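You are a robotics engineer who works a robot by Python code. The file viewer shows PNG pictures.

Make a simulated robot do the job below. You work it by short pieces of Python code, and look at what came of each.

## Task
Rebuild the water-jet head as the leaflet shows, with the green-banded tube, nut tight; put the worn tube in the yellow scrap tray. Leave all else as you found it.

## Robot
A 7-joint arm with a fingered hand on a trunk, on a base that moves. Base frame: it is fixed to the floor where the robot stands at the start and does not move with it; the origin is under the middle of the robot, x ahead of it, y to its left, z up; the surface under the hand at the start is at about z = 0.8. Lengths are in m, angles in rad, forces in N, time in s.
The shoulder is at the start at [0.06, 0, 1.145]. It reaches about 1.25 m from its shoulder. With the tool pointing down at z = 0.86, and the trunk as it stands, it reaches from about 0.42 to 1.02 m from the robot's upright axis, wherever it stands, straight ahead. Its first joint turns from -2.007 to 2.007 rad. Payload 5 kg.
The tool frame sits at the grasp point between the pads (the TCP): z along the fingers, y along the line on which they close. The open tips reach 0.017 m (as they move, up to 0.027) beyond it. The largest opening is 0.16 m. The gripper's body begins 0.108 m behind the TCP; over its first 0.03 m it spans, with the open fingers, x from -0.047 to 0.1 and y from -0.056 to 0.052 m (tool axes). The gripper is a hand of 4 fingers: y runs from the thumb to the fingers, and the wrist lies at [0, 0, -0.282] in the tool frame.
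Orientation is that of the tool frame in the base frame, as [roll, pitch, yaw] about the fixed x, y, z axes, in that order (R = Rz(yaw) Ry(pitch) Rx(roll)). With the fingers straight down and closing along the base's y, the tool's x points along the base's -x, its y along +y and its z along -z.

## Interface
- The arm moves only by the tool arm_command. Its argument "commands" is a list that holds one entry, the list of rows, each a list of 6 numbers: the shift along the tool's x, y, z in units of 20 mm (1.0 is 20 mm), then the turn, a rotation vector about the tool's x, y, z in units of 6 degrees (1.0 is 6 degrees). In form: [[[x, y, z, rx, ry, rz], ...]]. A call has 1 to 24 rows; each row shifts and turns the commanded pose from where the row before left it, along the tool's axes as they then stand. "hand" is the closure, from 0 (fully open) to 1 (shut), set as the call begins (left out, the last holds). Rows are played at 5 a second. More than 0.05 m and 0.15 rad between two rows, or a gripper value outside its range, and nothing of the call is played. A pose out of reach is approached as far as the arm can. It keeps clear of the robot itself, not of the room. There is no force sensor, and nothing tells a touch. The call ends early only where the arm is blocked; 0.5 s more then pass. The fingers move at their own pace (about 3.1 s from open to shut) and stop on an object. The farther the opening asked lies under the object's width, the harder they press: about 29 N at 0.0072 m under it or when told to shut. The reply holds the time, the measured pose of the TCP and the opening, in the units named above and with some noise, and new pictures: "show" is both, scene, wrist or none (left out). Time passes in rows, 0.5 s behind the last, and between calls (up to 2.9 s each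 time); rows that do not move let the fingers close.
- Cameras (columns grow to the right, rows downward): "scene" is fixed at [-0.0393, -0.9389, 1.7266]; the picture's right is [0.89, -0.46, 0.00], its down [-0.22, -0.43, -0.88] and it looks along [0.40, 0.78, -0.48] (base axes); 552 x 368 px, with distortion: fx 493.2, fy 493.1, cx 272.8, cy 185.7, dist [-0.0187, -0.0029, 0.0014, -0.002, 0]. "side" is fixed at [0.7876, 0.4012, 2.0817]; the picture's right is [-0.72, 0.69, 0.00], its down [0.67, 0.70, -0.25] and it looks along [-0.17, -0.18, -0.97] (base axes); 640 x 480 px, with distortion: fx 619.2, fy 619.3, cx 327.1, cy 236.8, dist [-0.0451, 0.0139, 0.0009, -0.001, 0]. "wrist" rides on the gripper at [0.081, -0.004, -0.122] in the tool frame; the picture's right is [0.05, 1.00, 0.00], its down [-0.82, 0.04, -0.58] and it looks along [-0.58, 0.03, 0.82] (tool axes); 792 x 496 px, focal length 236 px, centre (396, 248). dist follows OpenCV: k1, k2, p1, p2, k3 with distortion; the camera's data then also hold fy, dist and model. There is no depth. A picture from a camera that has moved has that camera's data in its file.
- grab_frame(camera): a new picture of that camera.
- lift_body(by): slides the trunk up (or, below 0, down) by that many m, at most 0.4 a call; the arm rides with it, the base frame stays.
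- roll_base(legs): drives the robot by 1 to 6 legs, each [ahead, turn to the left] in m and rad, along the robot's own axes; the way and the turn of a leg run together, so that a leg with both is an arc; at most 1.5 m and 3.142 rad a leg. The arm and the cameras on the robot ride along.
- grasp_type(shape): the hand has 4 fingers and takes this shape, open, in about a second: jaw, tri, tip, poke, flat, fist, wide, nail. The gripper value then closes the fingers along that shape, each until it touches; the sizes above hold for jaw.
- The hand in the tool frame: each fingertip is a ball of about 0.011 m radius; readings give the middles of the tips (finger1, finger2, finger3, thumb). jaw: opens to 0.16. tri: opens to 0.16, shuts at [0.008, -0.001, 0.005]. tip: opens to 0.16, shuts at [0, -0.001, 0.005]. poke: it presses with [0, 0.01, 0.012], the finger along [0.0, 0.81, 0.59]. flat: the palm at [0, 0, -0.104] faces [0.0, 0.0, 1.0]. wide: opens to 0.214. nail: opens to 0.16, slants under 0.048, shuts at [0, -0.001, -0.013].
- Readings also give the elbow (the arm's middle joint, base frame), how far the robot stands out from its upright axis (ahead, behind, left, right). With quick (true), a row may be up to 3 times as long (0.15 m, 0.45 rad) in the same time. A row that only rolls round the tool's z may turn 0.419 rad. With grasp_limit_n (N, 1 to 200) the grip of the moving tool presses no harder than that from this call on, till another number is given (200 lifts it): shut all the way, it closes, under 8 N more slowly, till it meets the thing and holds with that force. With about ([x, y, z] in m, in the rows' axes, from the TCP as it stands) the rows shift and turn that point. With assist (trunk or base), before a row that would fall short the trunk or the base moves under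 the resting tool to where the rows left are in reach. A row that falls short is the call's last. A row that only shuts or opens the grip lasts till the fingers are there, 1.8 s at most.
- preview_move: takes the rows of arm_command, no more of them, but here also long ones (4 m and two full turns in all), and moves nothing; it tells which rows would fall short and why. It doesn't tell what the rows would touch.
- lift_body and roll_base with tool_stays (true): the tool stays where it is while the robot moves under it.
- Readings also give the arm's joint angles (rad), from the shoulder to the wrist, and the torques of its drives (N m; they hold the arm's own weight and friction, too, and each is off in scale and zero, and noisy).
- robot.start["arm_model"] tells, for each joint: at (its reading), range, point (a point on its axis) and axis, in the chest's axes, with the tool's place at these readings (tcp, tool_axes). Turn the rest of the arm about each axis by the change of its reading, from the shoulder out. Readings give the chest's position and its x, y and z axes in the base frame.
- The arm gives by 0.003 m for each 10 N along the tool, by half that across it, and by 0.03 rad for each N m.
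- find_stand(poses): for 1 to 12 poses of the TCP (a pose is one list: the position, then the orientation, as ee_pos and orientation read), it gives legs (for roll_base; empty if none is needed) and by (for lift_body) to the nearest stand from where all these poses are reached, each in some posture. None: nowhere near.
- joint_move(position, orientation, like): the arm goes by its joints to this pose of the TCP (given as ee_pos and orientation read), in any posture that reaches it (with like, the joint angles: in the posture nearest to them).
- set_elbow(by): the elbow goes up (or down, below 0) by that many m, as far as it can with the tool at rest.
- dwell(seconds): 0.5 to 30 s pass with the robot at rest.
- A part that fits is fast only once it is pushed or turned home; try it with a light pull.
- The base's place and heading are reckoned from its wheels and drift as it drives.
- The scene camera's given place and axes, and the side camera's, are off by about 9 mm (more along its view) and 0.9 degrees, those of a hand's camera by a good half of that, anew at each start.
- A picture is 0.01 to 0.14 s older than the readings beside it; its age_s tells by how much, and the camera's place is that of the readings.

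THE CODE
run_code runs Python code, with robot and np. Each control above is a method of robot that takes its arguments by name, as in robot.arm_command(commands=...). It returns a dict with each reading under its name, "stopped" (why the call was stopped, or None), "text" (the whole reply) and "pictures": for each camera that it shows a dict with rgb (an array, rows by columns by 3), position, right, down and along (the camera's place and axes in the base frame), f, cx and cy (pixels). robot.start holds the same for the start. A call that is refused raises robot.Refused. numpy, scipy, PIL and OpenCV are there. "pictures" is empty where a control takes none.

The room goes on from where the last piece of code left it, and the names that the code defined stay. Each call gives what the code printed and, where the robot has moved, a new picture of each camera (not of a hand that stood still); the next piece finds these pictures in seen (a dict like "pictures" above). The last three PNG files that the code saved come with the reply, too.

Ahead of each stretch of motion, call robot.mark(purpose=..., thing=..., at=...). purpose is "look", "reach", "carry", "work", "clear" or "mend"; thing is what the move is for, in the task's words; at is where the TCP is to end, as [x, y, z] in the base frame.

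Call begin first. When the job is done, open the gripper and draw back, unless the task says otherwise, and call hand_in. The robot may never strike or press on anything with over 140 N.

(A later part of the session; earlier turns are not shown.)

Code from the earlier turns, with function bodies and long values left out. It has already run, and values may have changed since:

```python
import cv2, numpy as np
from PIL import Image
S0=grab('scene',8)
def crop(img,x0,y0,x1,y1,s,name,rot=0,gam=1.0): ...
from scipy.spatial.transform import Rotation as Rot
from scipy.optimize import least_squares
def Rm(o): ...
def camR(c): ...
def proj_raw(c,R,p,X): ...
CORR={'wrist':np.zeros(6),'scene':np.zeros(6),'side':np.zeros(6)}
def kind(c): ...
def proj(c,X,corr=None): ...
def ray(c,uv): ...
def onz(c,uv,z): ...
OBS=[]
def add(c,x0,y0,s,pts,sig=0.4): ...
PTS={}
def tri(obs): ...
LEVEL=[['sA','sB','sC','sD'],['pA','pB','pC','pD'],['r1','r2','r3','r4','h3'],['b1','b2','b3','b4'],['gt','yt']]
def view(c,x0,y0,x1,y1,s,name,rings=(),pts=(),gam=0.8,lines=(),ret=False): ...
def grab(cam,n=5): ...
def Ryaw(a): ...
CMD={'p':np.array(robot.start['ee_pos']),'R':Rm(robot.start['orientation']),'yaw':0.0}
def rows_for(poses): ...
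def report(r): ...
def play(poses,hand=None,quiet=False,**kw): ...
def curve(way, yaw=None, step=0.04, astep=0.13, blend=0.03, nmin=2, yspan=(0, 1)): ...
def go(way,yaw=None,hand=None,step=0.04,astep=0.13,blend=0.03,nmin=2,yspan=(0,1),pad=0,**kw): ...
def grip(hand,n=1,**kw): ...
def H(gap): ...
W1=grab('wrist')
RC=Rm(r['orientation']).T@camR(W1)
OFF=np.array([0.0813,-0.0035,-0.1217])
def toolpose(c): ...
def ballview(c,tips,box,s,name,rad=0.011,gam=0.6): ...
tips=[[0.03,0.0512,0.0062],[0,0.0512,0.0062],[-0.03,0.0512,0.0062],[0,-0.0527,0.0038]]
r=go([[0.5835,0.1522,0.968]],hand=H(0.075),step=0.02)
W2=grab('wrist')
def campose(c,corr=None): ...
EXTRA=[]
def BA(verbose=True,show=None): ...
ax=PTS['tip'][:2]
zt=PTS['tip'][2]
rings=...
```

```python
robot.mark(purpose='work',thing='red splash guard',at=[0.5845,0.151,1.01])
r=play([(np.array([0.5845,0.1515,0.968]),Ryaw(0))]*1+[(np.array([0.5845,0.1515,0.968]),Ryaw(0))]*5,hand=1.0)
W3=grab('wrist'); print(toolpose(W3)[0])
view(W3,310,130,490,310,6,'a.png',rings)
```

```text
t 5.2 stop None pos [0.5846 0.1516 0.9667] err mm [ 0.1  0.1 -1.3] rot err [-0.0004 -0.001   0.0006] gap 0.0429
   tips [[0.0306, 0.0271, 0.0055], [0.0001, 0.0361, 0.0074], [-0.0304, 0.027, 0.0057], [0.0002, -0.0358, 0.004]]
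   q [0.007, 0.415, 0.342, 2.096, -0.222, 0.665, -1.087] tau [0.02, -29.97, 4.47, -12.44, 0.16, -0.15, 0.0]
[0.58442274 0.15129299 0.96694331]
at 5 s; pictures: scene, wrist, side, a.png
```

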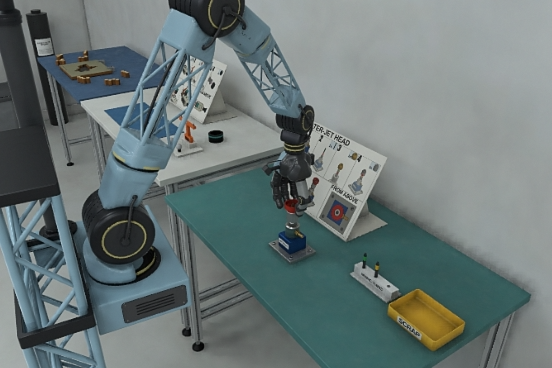

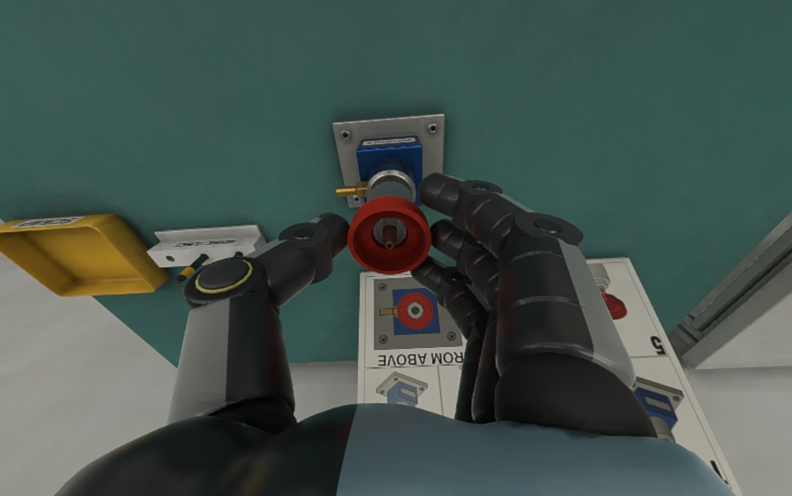

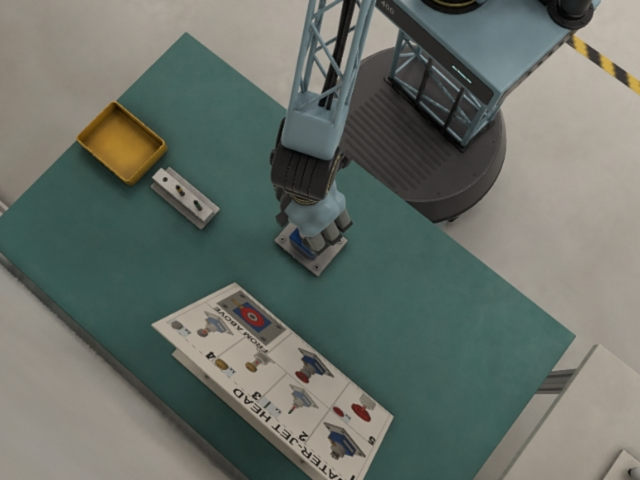

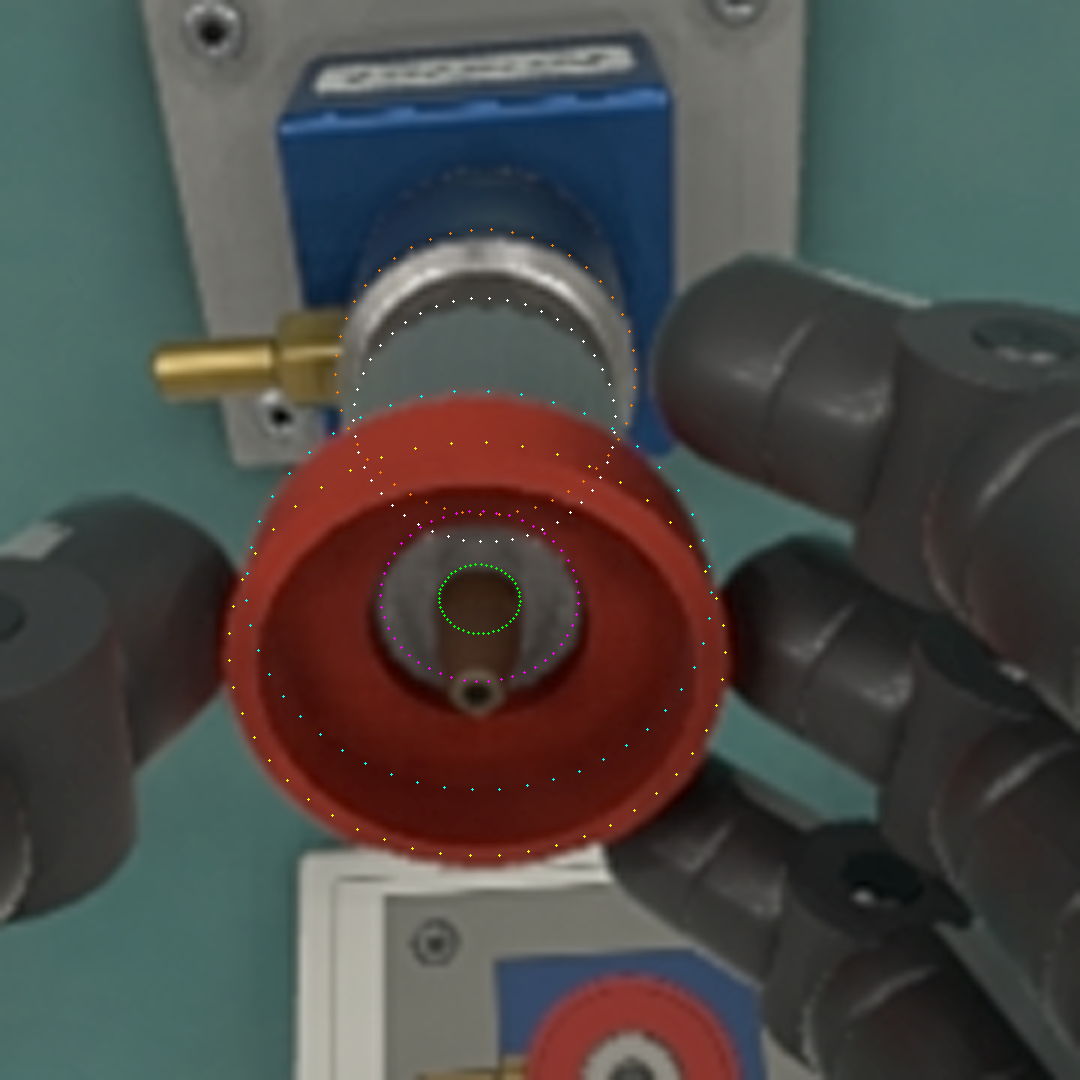

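```python
GUARD_P=CMD['p'].copy()
r=go([[0.5845,0.1515,1.012]],step=0.008)
W4=grab('wrist'); print(toolpose(W4)[0])
view(W4,310,110,490,310,6,'a.png')
S=grab('scene'); view(S,255,160,335,270,10,'b.png')
```

```text
t 7.3 stop None pos [0.5846 0.1522 1.0124] err mm [0.1 0.7 0.4] rot err [-0.0004 -0.001   0.0006] gap 0.0146
   tips [[0.0296, 0.008, 0.0063], [0.0002, 0.0253, 0.0062], [-0.0303, 0.0072, 0.006], [0.0004, -0.024, 0.0036]]
   q [0.031, 0.349, 0.368, 2.068, -0.18, 0.754, -1.122] tau [0.21, -27.75, 3.64, -13.48, 0.05, -0.18, -0.03]
[0.584636   0.15234576 1.01224246]
at 8 s; pictures: scene, wrist, side, a.png, b.png
```

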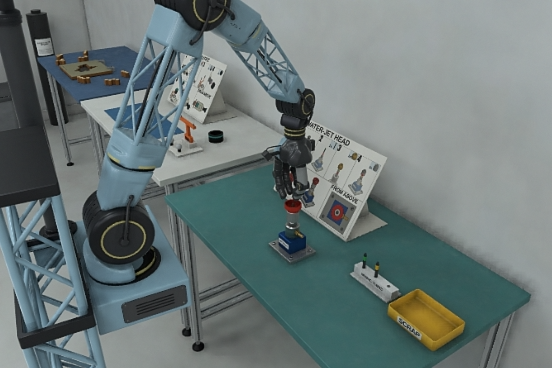

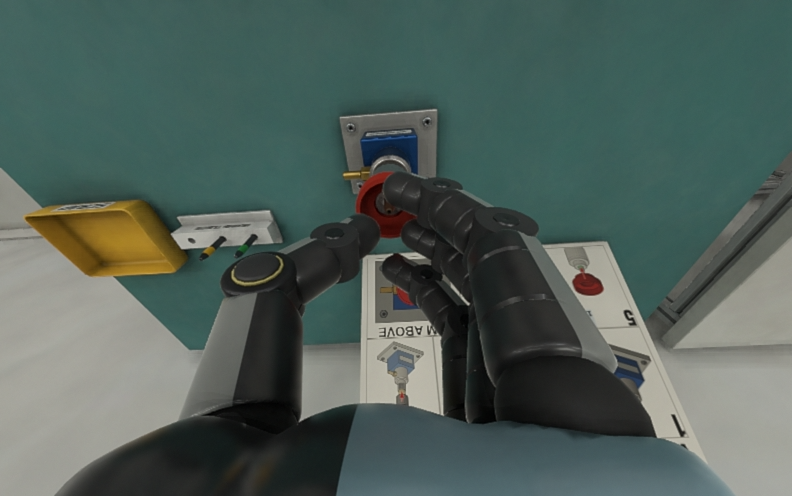

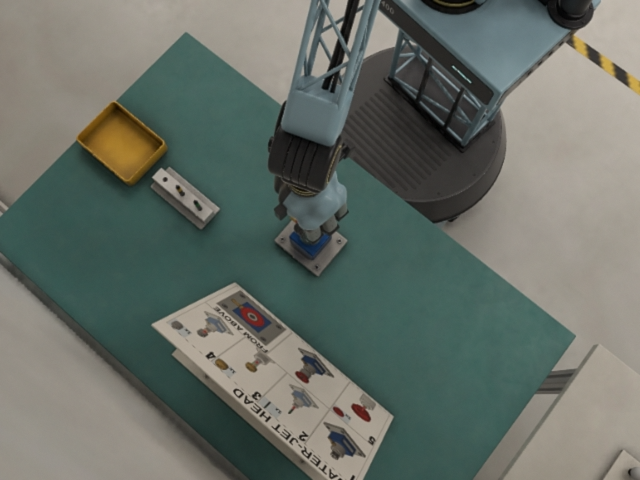

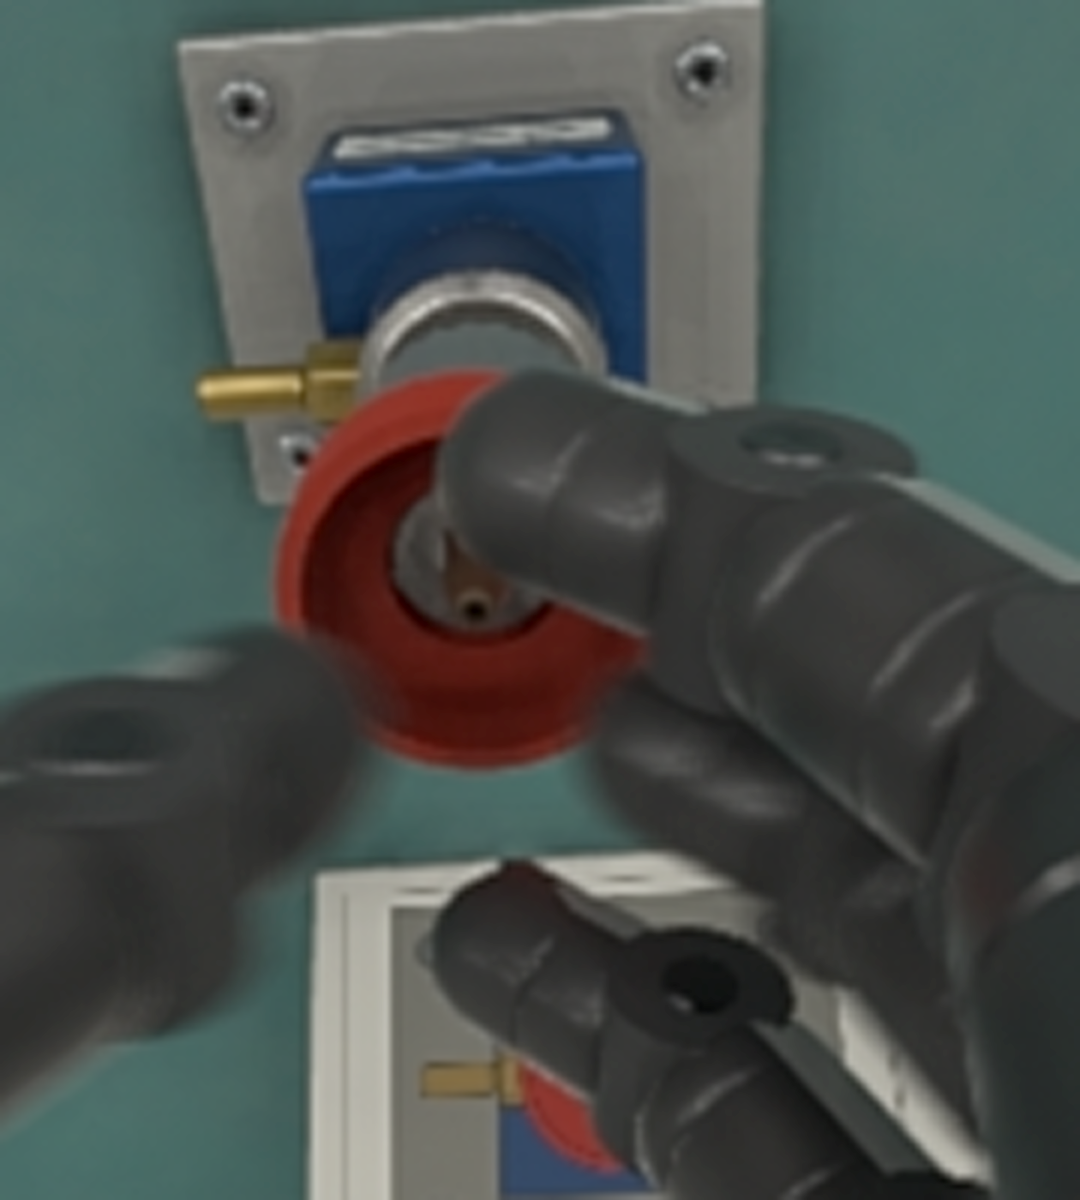

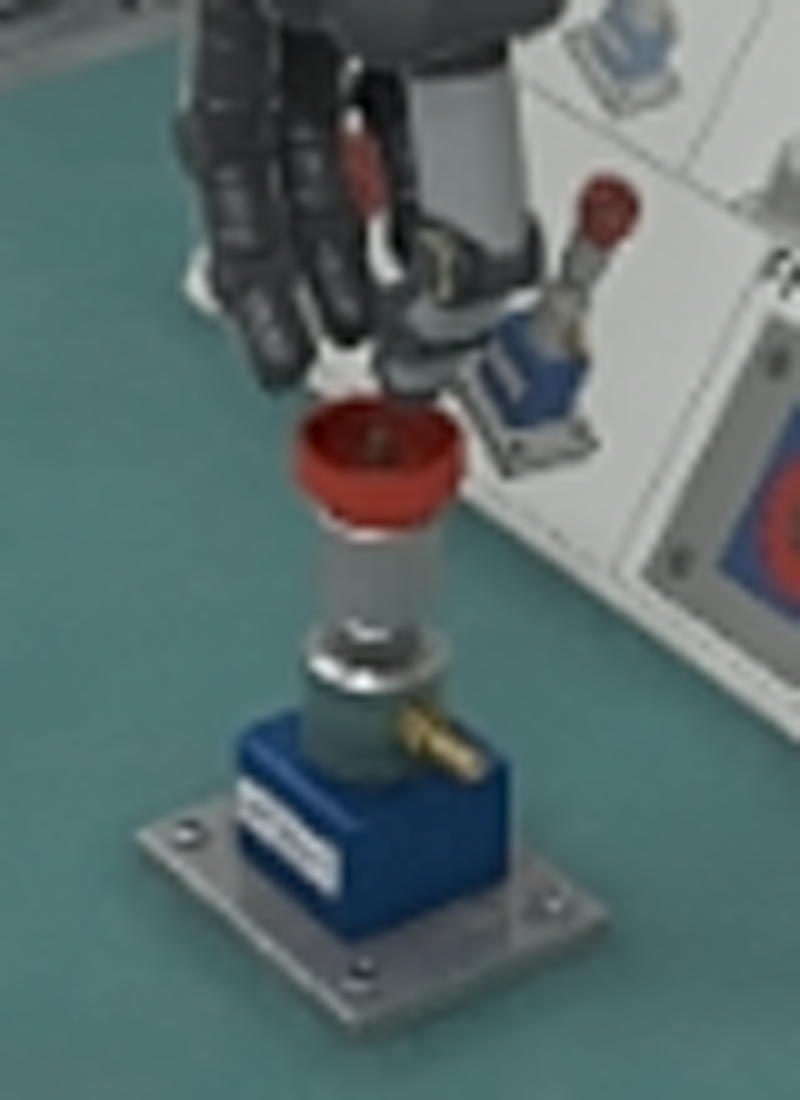

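```python
S1=grab('scene',8); W4b=grab('wrist',3)
add(W4,310,110,6,dict(sA=(244,106),sB=(704,70),sD=(301,457),pA=(178,44),pD=(261,503),tip=(473,607)),0.3)
BA(show=['tip'])
ax=PTS['tip'][:2]; zt=PTS['tip'][2]
rings=[(*ax,zt-0.002,0.0255),(*ax,zt-0.014,0.0255),(*ax,zt-0.016,0.011),(*ax,zt-0.016,0.0045),(*ax,zt-0.062,0.018),(*ax,zt-0.078,0.022)]
a=view(W1,345,150,435,250,7,'',rings,ret=True); b=view(W4,345,150,435,250,7,'',rings,ret=True)
Image.fromarray(np.hstack([a,b])).save('a.png')
a=view(S0,275,190,310,240,16,'',ret=True); b=view(S1,275,190,310,240,16,'',ret=True)
Image.fromarray(np.hstack([a,b])).save('b.png')
a=np.rot90(view(W1,360,325,490,410,7,'',ret=True),2); b=np.rot90(view(W4,550,240,640,325,7,'',ret=True),2)
Image.fromarray(np.hstack([b,a])).save('c.png')
```

```text
cost 25.411147657780774 217
{'wrist': array([-0.0047,  0.0047,  0.0044,  0.0016,  0.0006,  0.    ]), 'scene': array([-0.0012, -0.0049, -0.0013, -0.0003,  0.0013, -0.0073]), 'side': array([-0.005 ,  0.0076, -0.0069, -0.0025, -0.0043,  0.0217])}
dp [[0.0, 0.3, -0.5], [0.3, -0.3, 0.5], [0.1, -0.1, 0.4], [-0.5, 0.1, -0.4]]
tip [0.5855 0.1505 0.9695] [3.3 3.3 3.8] [[-0.2, -0.1], [0.5, 0.4], [-0.3, -0.6], [0.1, -0.0], [0.0, -0.0], [0.1, -0.0]]
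at 8 s; pictures: a.png, b.png, c.png
```

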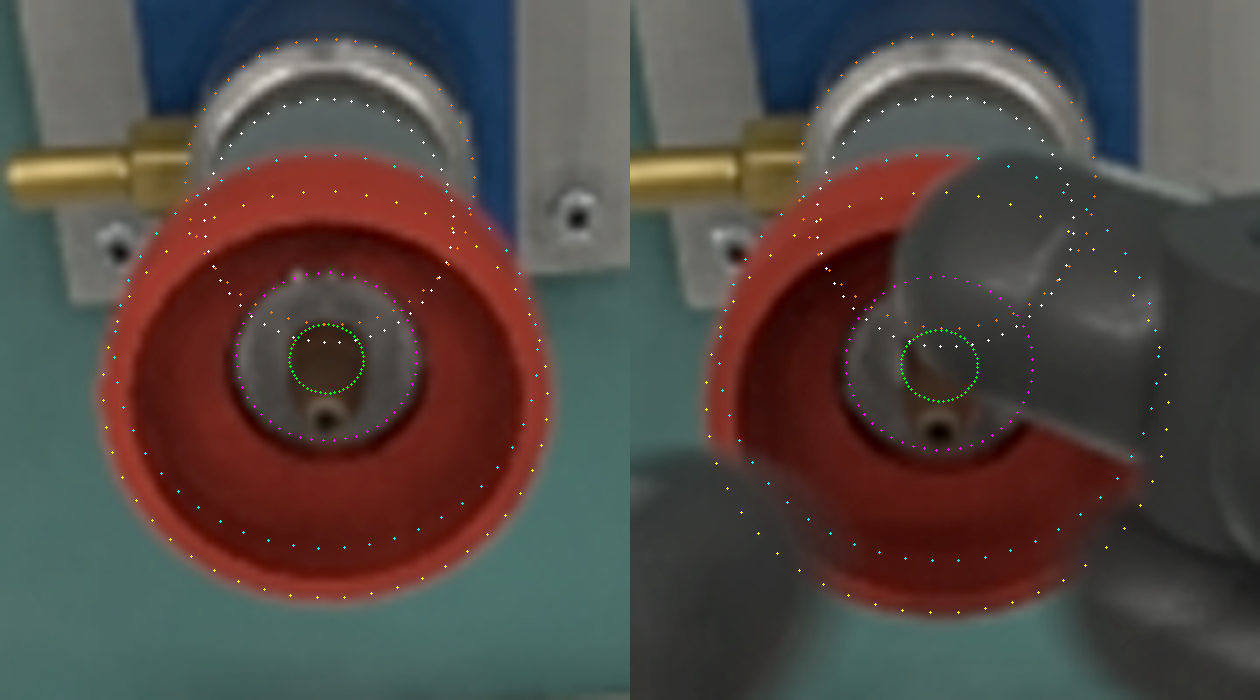

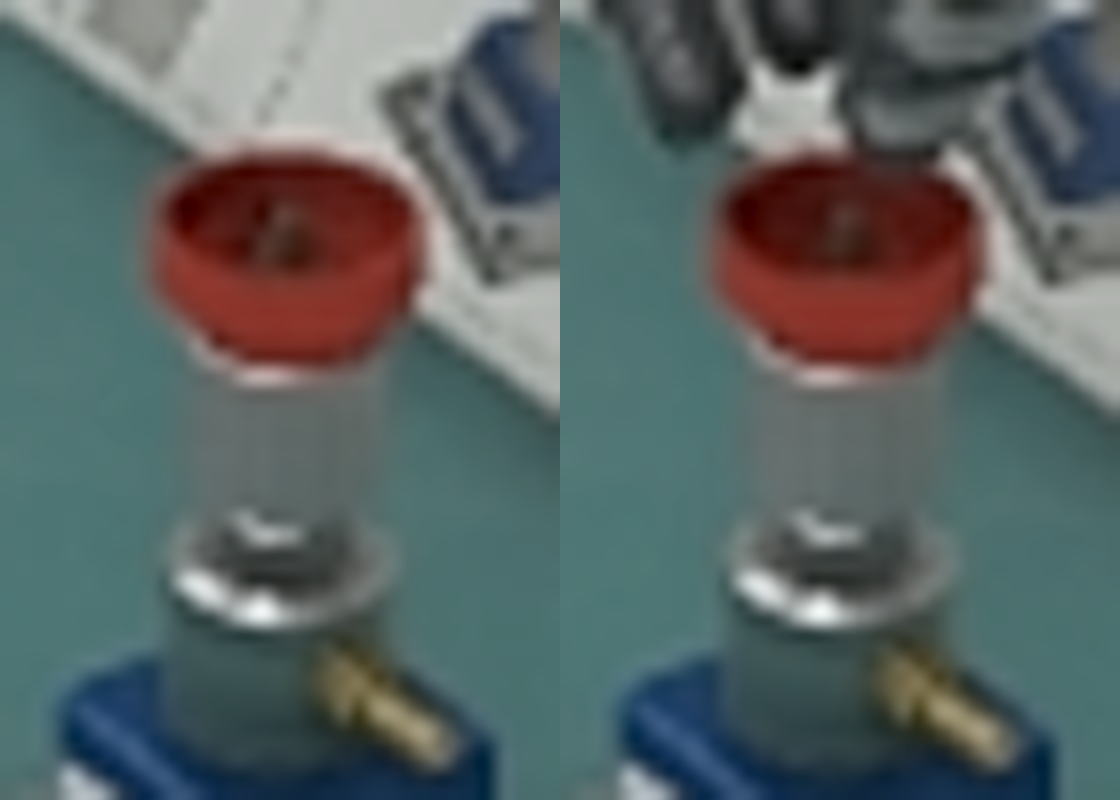

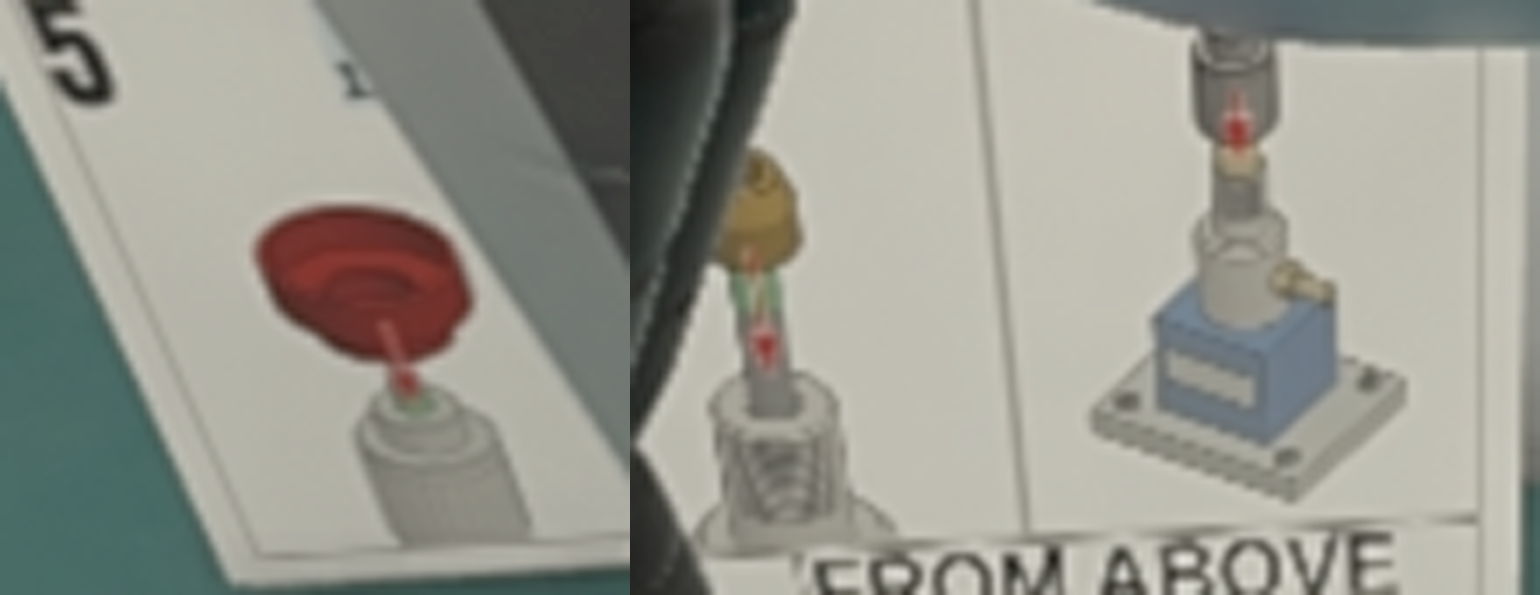

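```python
def on_tool_x(c,uv,x):
    p,R=toolpose(c); o,d=ray(c,uv); o=R.T@(o-c.get('dp',0)-p); d=R.T@d; return o+d*(x-o[0])/d[0]
for x in (0.012,0.016): print('thumb DIP',on_tool_x(W3,(305,232),x),'thumb PIP',on_tool_x(W3,(222,276),x+0.004))
for x in (0.04,0.043): print('f1 DIP',on_tool_x(W3,(481,186),x),'f1 PIP',on_tool_x(W3,(545,224),x))
view(W3,170,160,620,420,3,'a.png',gam=0.55)
view(S1,255,130,335,230,11,'b.png',gam=0.6)
view(S0,220,70,300,170,11,'c.png',gam=0.6)
```

```text
thumb DIP [ 0.012      -0.04648845 -0.01321215] thumb PIP [ 0.016      -0.06526479 -0.05348006]
thumb DIP [ 0.016      -0.04389565 -0.01952854] thumb PIP [ 0.02       -0.06135486 -0.05770378]
f1 DIP [ 0.04        0.04359041 -0.00833537] f1 PIP [ 0.04        0.0564583  -0.04547551]
f1 DIP [ 0.043       0.04025853 -0.01667384] f1 PIP [ 0.043       0.05218247 -0.05108951]
at 8 s; pictures: a.png, b.png, c.png
```

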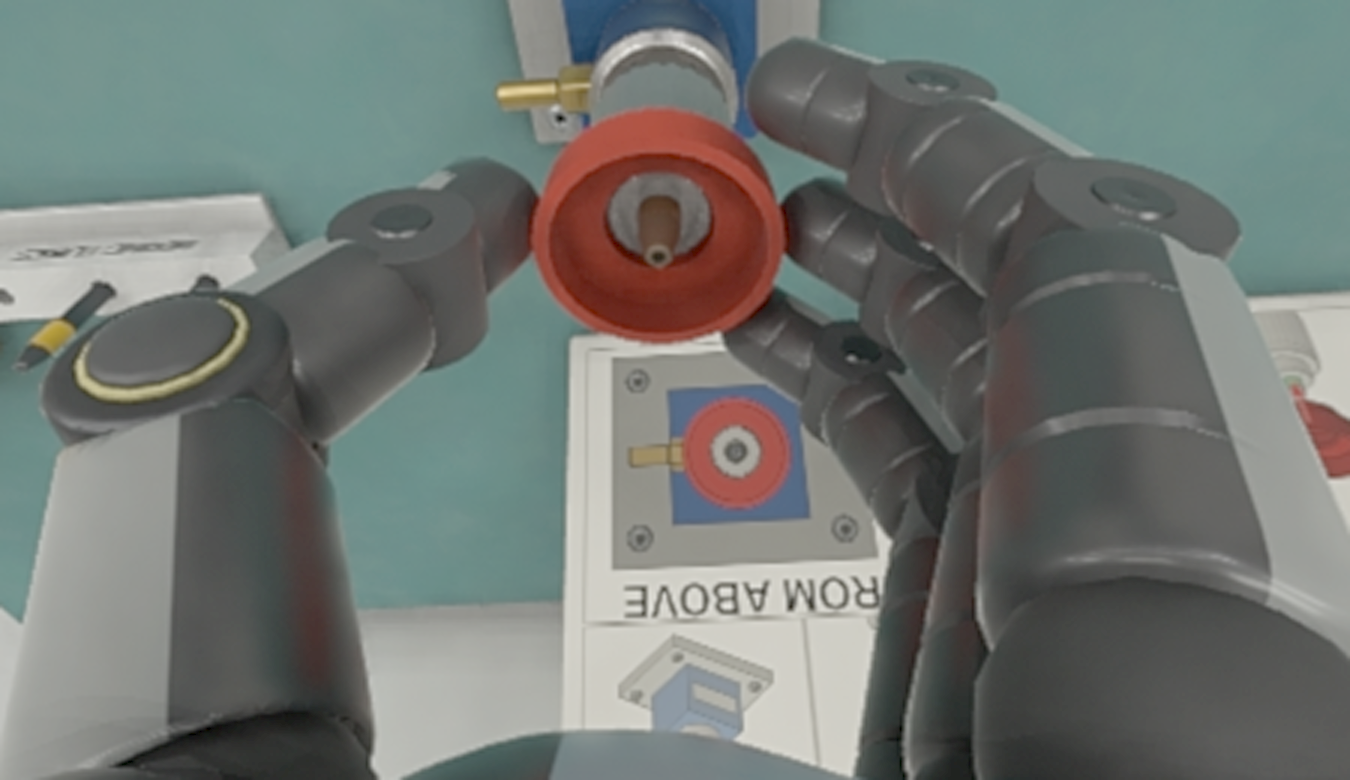

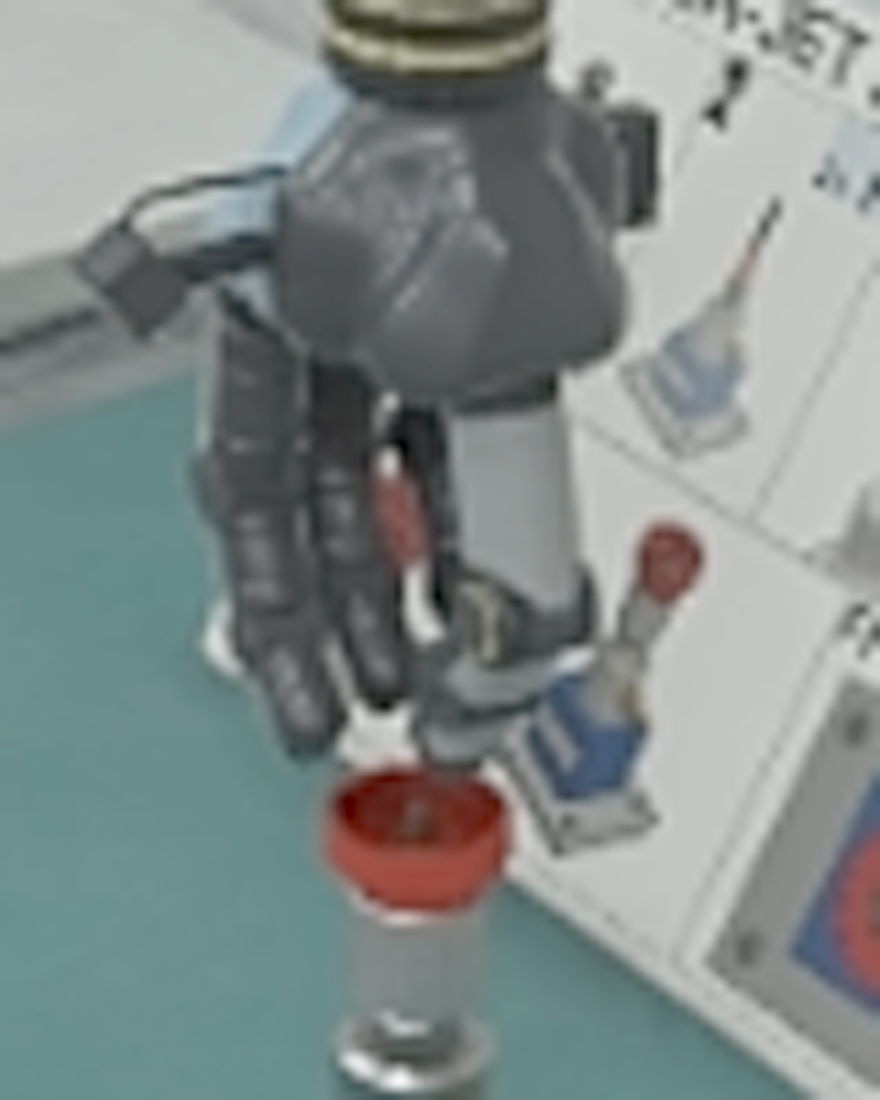

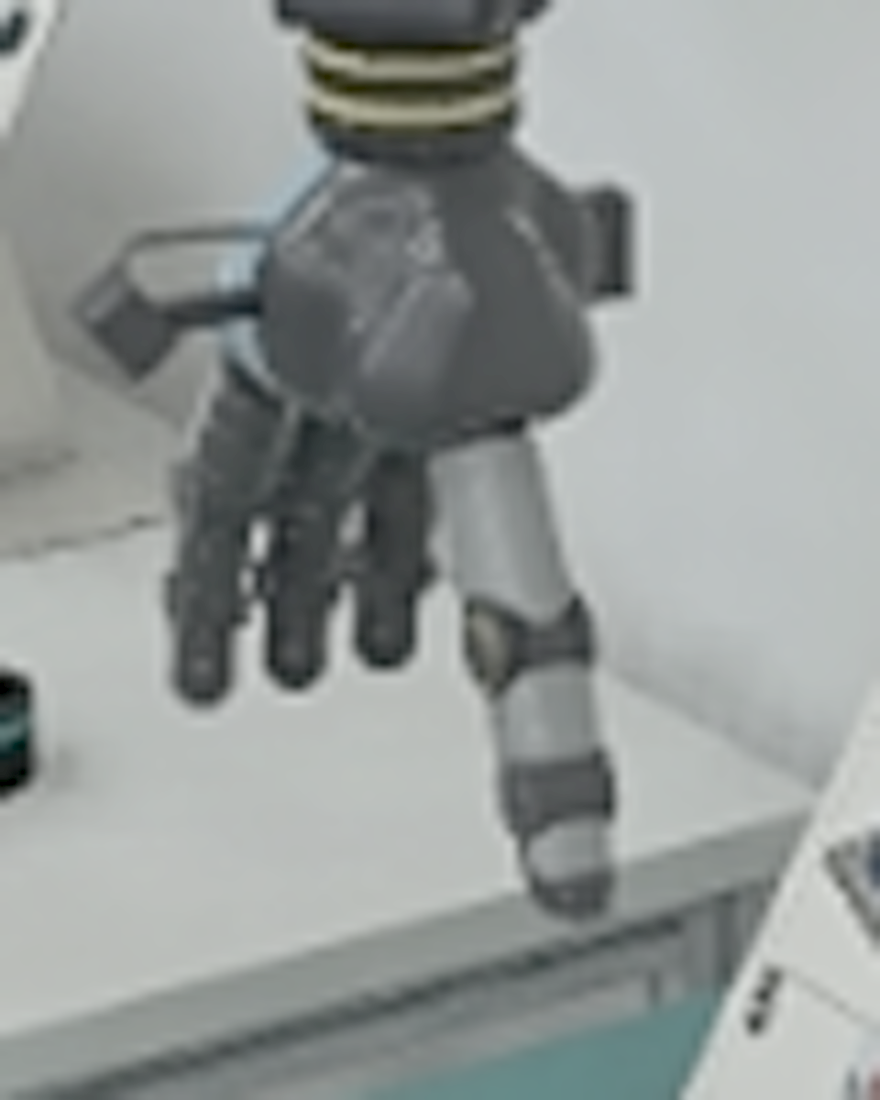

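```python
robot.mark(purpose='mend',thing='red splash guard',at=[0.5845,0.152,0.957])
zs=[1.012,1.011,1.009,1.006,1.002,0.997,0.990,0.981,0.971,0.962,0.957]
r=play([(np.array([0.5845,0.152,z]),Ryaw(0)) for z in zs],hand=H(0.072))
r=grip(1.0,1)
r=grip(1.0,3)
W5=grab('wrist',3); print(toolpose(W5)[0])
view(W5,300,130,490,320,6,'a.png',rings)
```

```text
t 11.6 stop None pos [0.5833 0.1533 0.9576] err mm [-1.2  1.3  0.6] rot err [-0.0004 -0.      0.0006] gap 0.0714
   tips [[0.0304, 0.0466, 0.0059], [0.0, 0.0462, 0.0059], [-0.0307, 0.046, 0.0058], [-0.0001, -0.0483, 0.0039]]
   q [0.0, 0.431, 0.339, 2.1, -0.232, 0.646, -1.075] tau [0.05, -30.91, 4.09, -11.98, 0.11, -0.24, 0.01]
t 13.5 stop None pos [0.5835 0.153  0.9576] err mm [-1.   1.   0.6] rot err [-0.0004 -0.001   0.0006] gap 0.036
   tips [[0.0294, 0.0206, 0.0055], [0.0003, 0.0315, 0.0081], [-0.0303, 0.0225, 0.0063], [-0.0004, -0.0363, 0.0051]]
   q [0.0, 0.431, 0.337, 2.1, -0.232, 0.646, -1.075] tau [0.37, -30.77, 4.86, -12.15, 0.2, -0.26, -0.04]
t 14.6 stop None pos [0.5832 0.152  0.9566] err mm [-1.3  0.  -0.4] rot err [-0.0004  0.     -0.0016] gap 0.0272
   tips [[0.0301, 0.0074, 0.0059], [-0.0002, 0.0288, 0.0061], [-0.0298, 0.0088, 0.005], [0.0005, -0.0317, 0.0048]]
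   q [0.0, 0.433, 0.337, 2.101, -0.234, 0.644, -1.075] tau [-0.95, -33.19, 7.24, -13.98, 0.51, -0.72, -0.11]
[0.5822959  0.15257601 0.95532164]
at 15 s; pictures: scene, wrist, side, a.png
```

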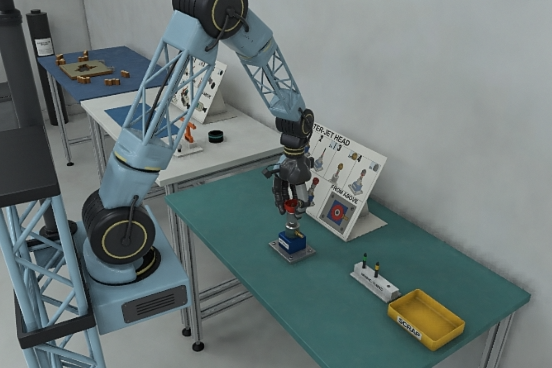

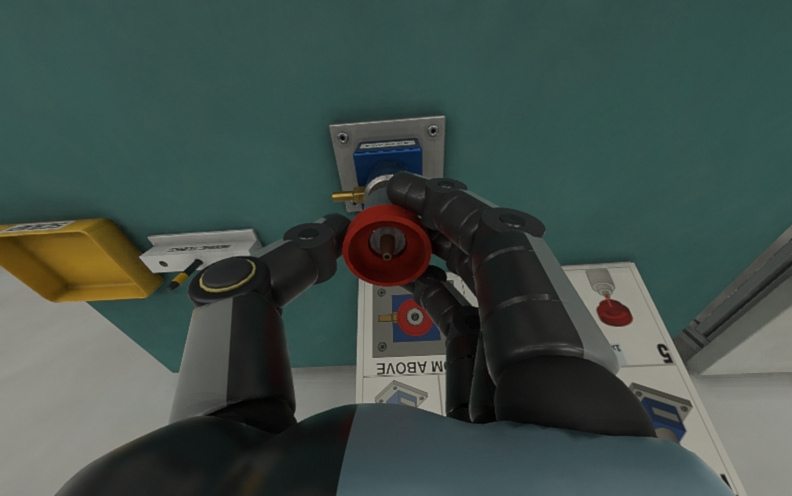

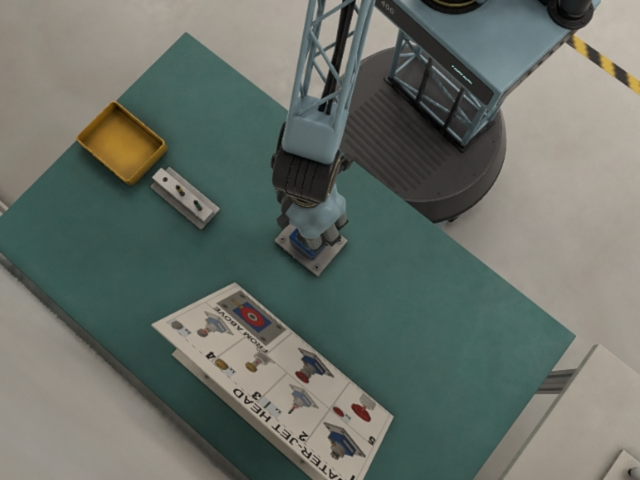

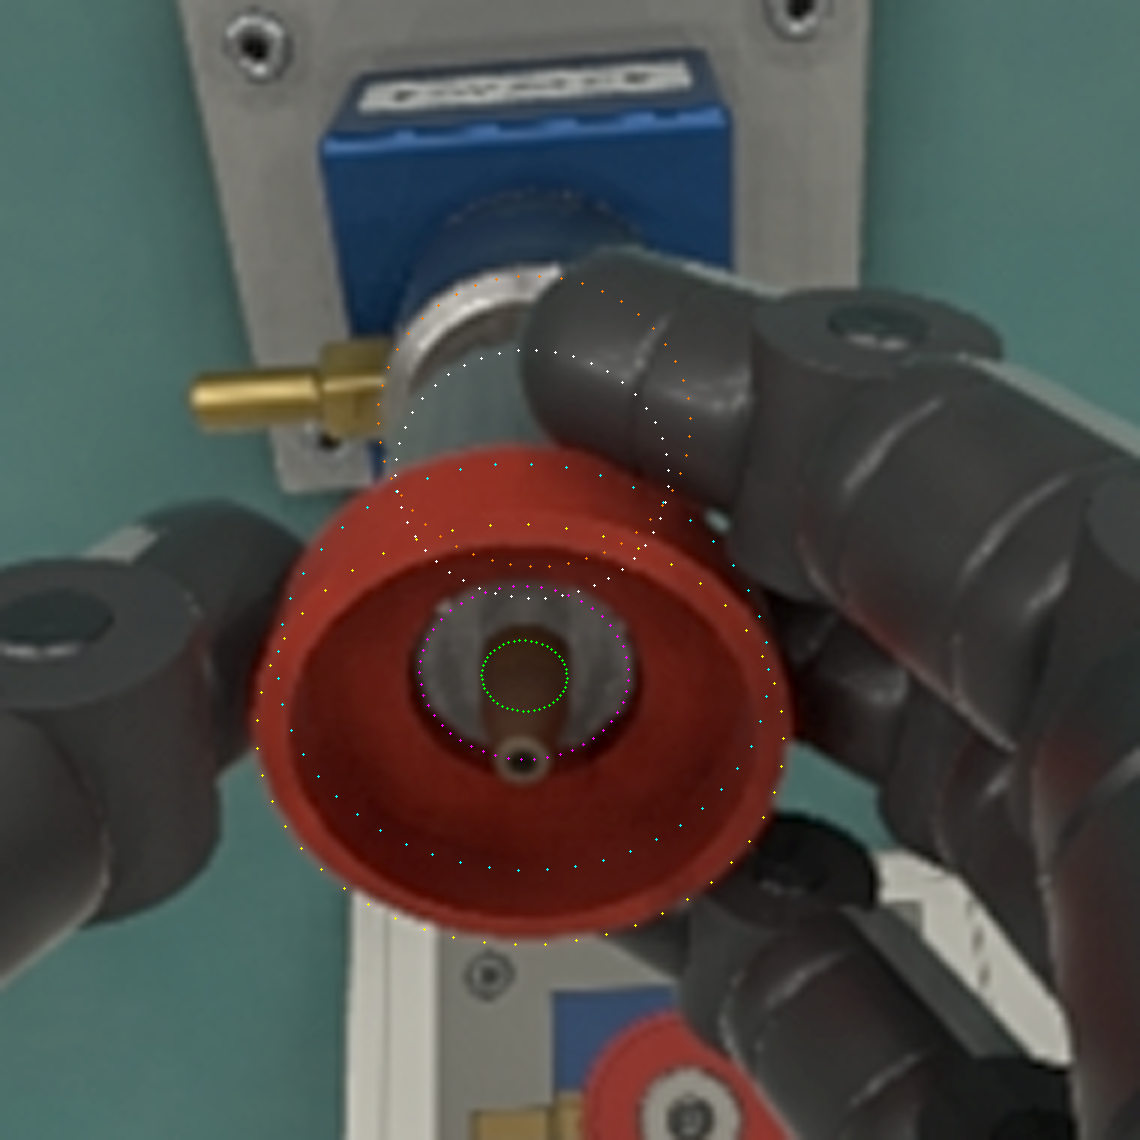

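```python
robot.mark(purpose='work',thing='red splash guard',at=[0.5845,0.152,0.971])
r=go([[0.5845,0.152,0.971]],step=0.004)
W6=grab('wrist',3); print(toolpose(W6)[0])
view(W6,300,130,490,320,6,'a.png',rings)
```

```text
t 16.3 stop None pos [0.5838 0.1516 0.9707] err mm [-0.7 -0.4 -0.3] rot err [ 0.0016 -0.001   0.0006] gap 0.0058
   tips [[0.03, -0.0104, 0.0008], [-0.0002, 0.0165, 0.005], [-0.0298, -0.0091, 0.0008], [-0.0004, -0.0098, -0.0008]]
   q [0.012, 0.408, 0.347, 2.094, -0.218, 0.672, -1.091] tau [-0.62, -29.36, 6.27, -12.33, 0.59, -0.62, -0.05]
[0.58391812 0.15160304 0.97124608]
at 16 s; pictures: scene, wrist, side, a.png
```

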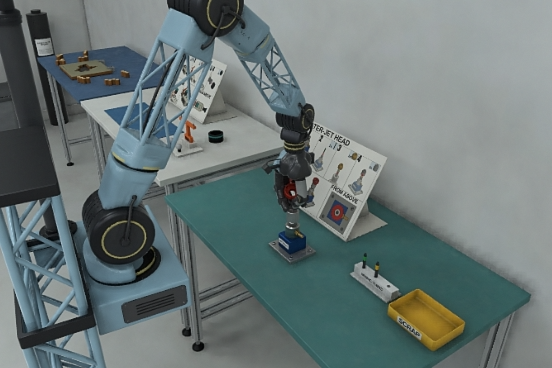

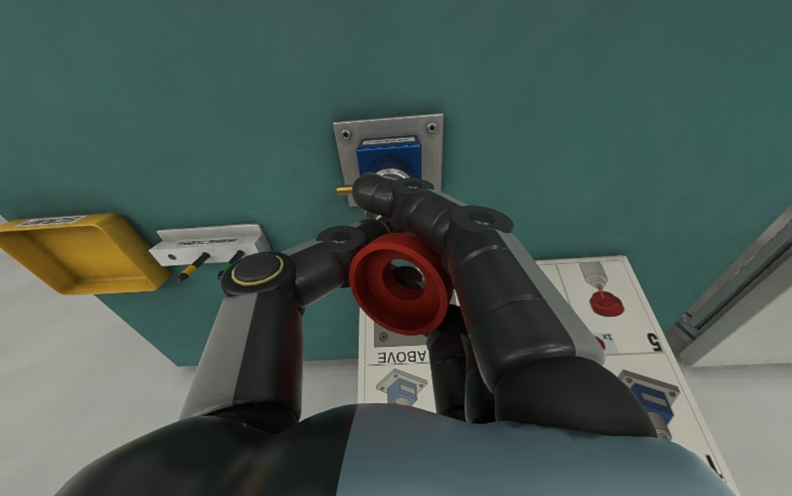

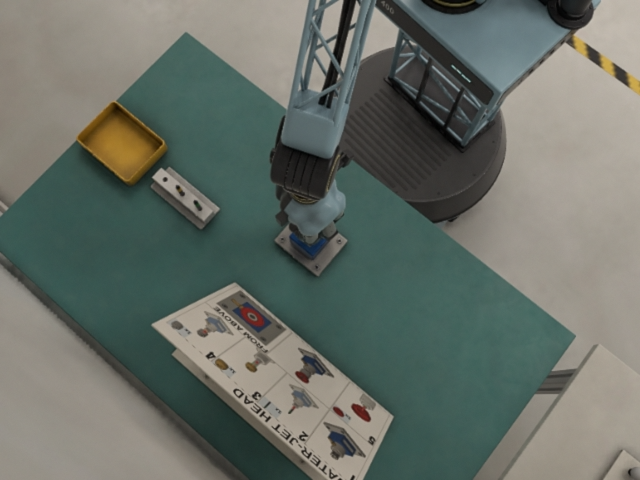

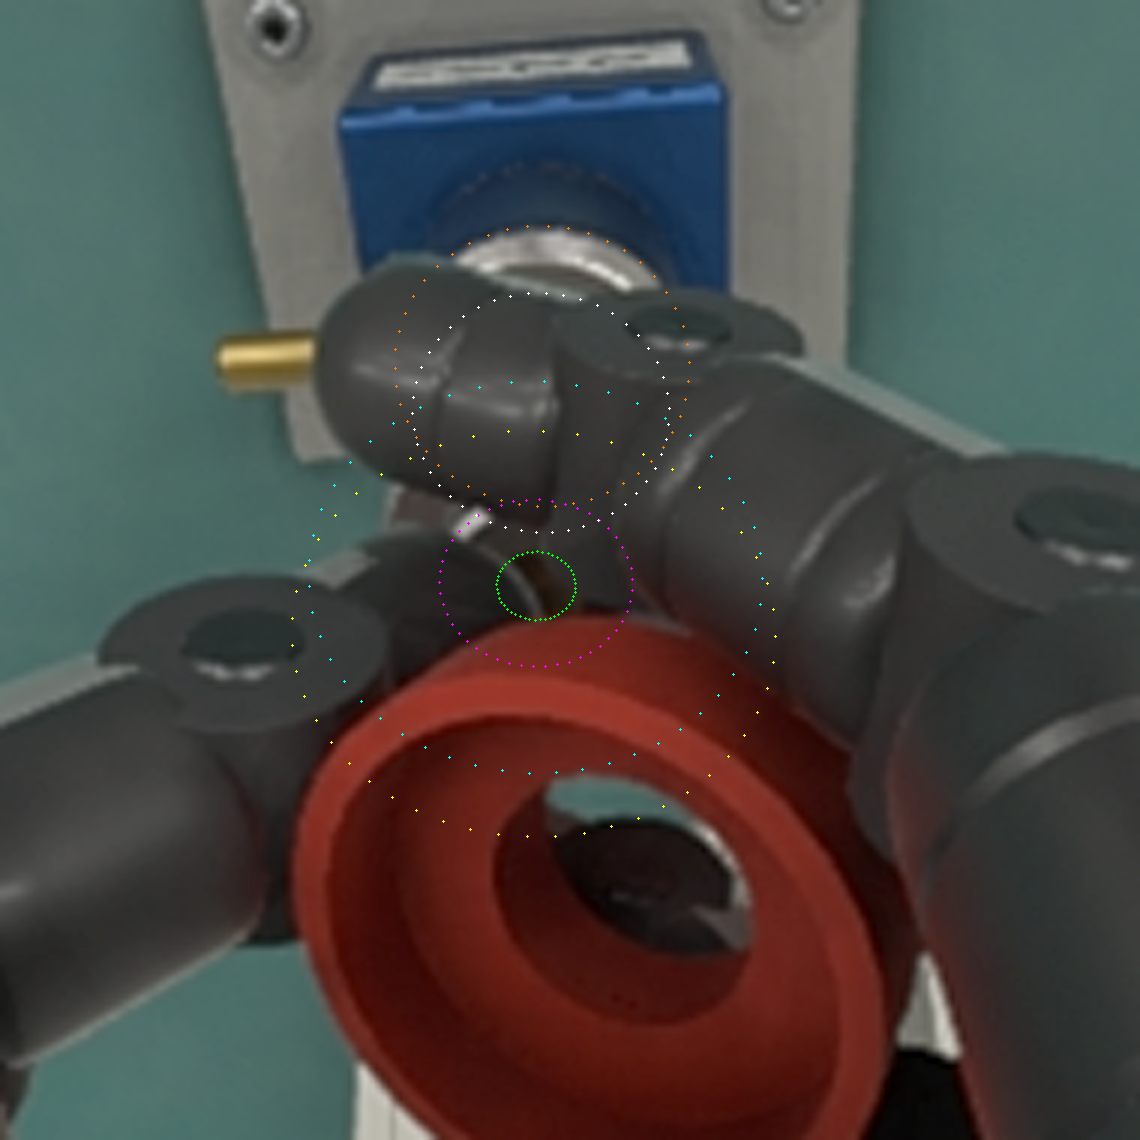

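```python
W7=grab('wrist',4); S=grab('scene',8); D=grab('side',6)
view(W7,280,150,520,380,5,'a.png',gam=0.6)
view(S,255,140,335,250,11,'b.png',gam=0.6)
view(D,265,170,365,285,9,'c.png',gam=0.6)
```

```text
at 16 s; pictures: a.png, b.png, c.png
```

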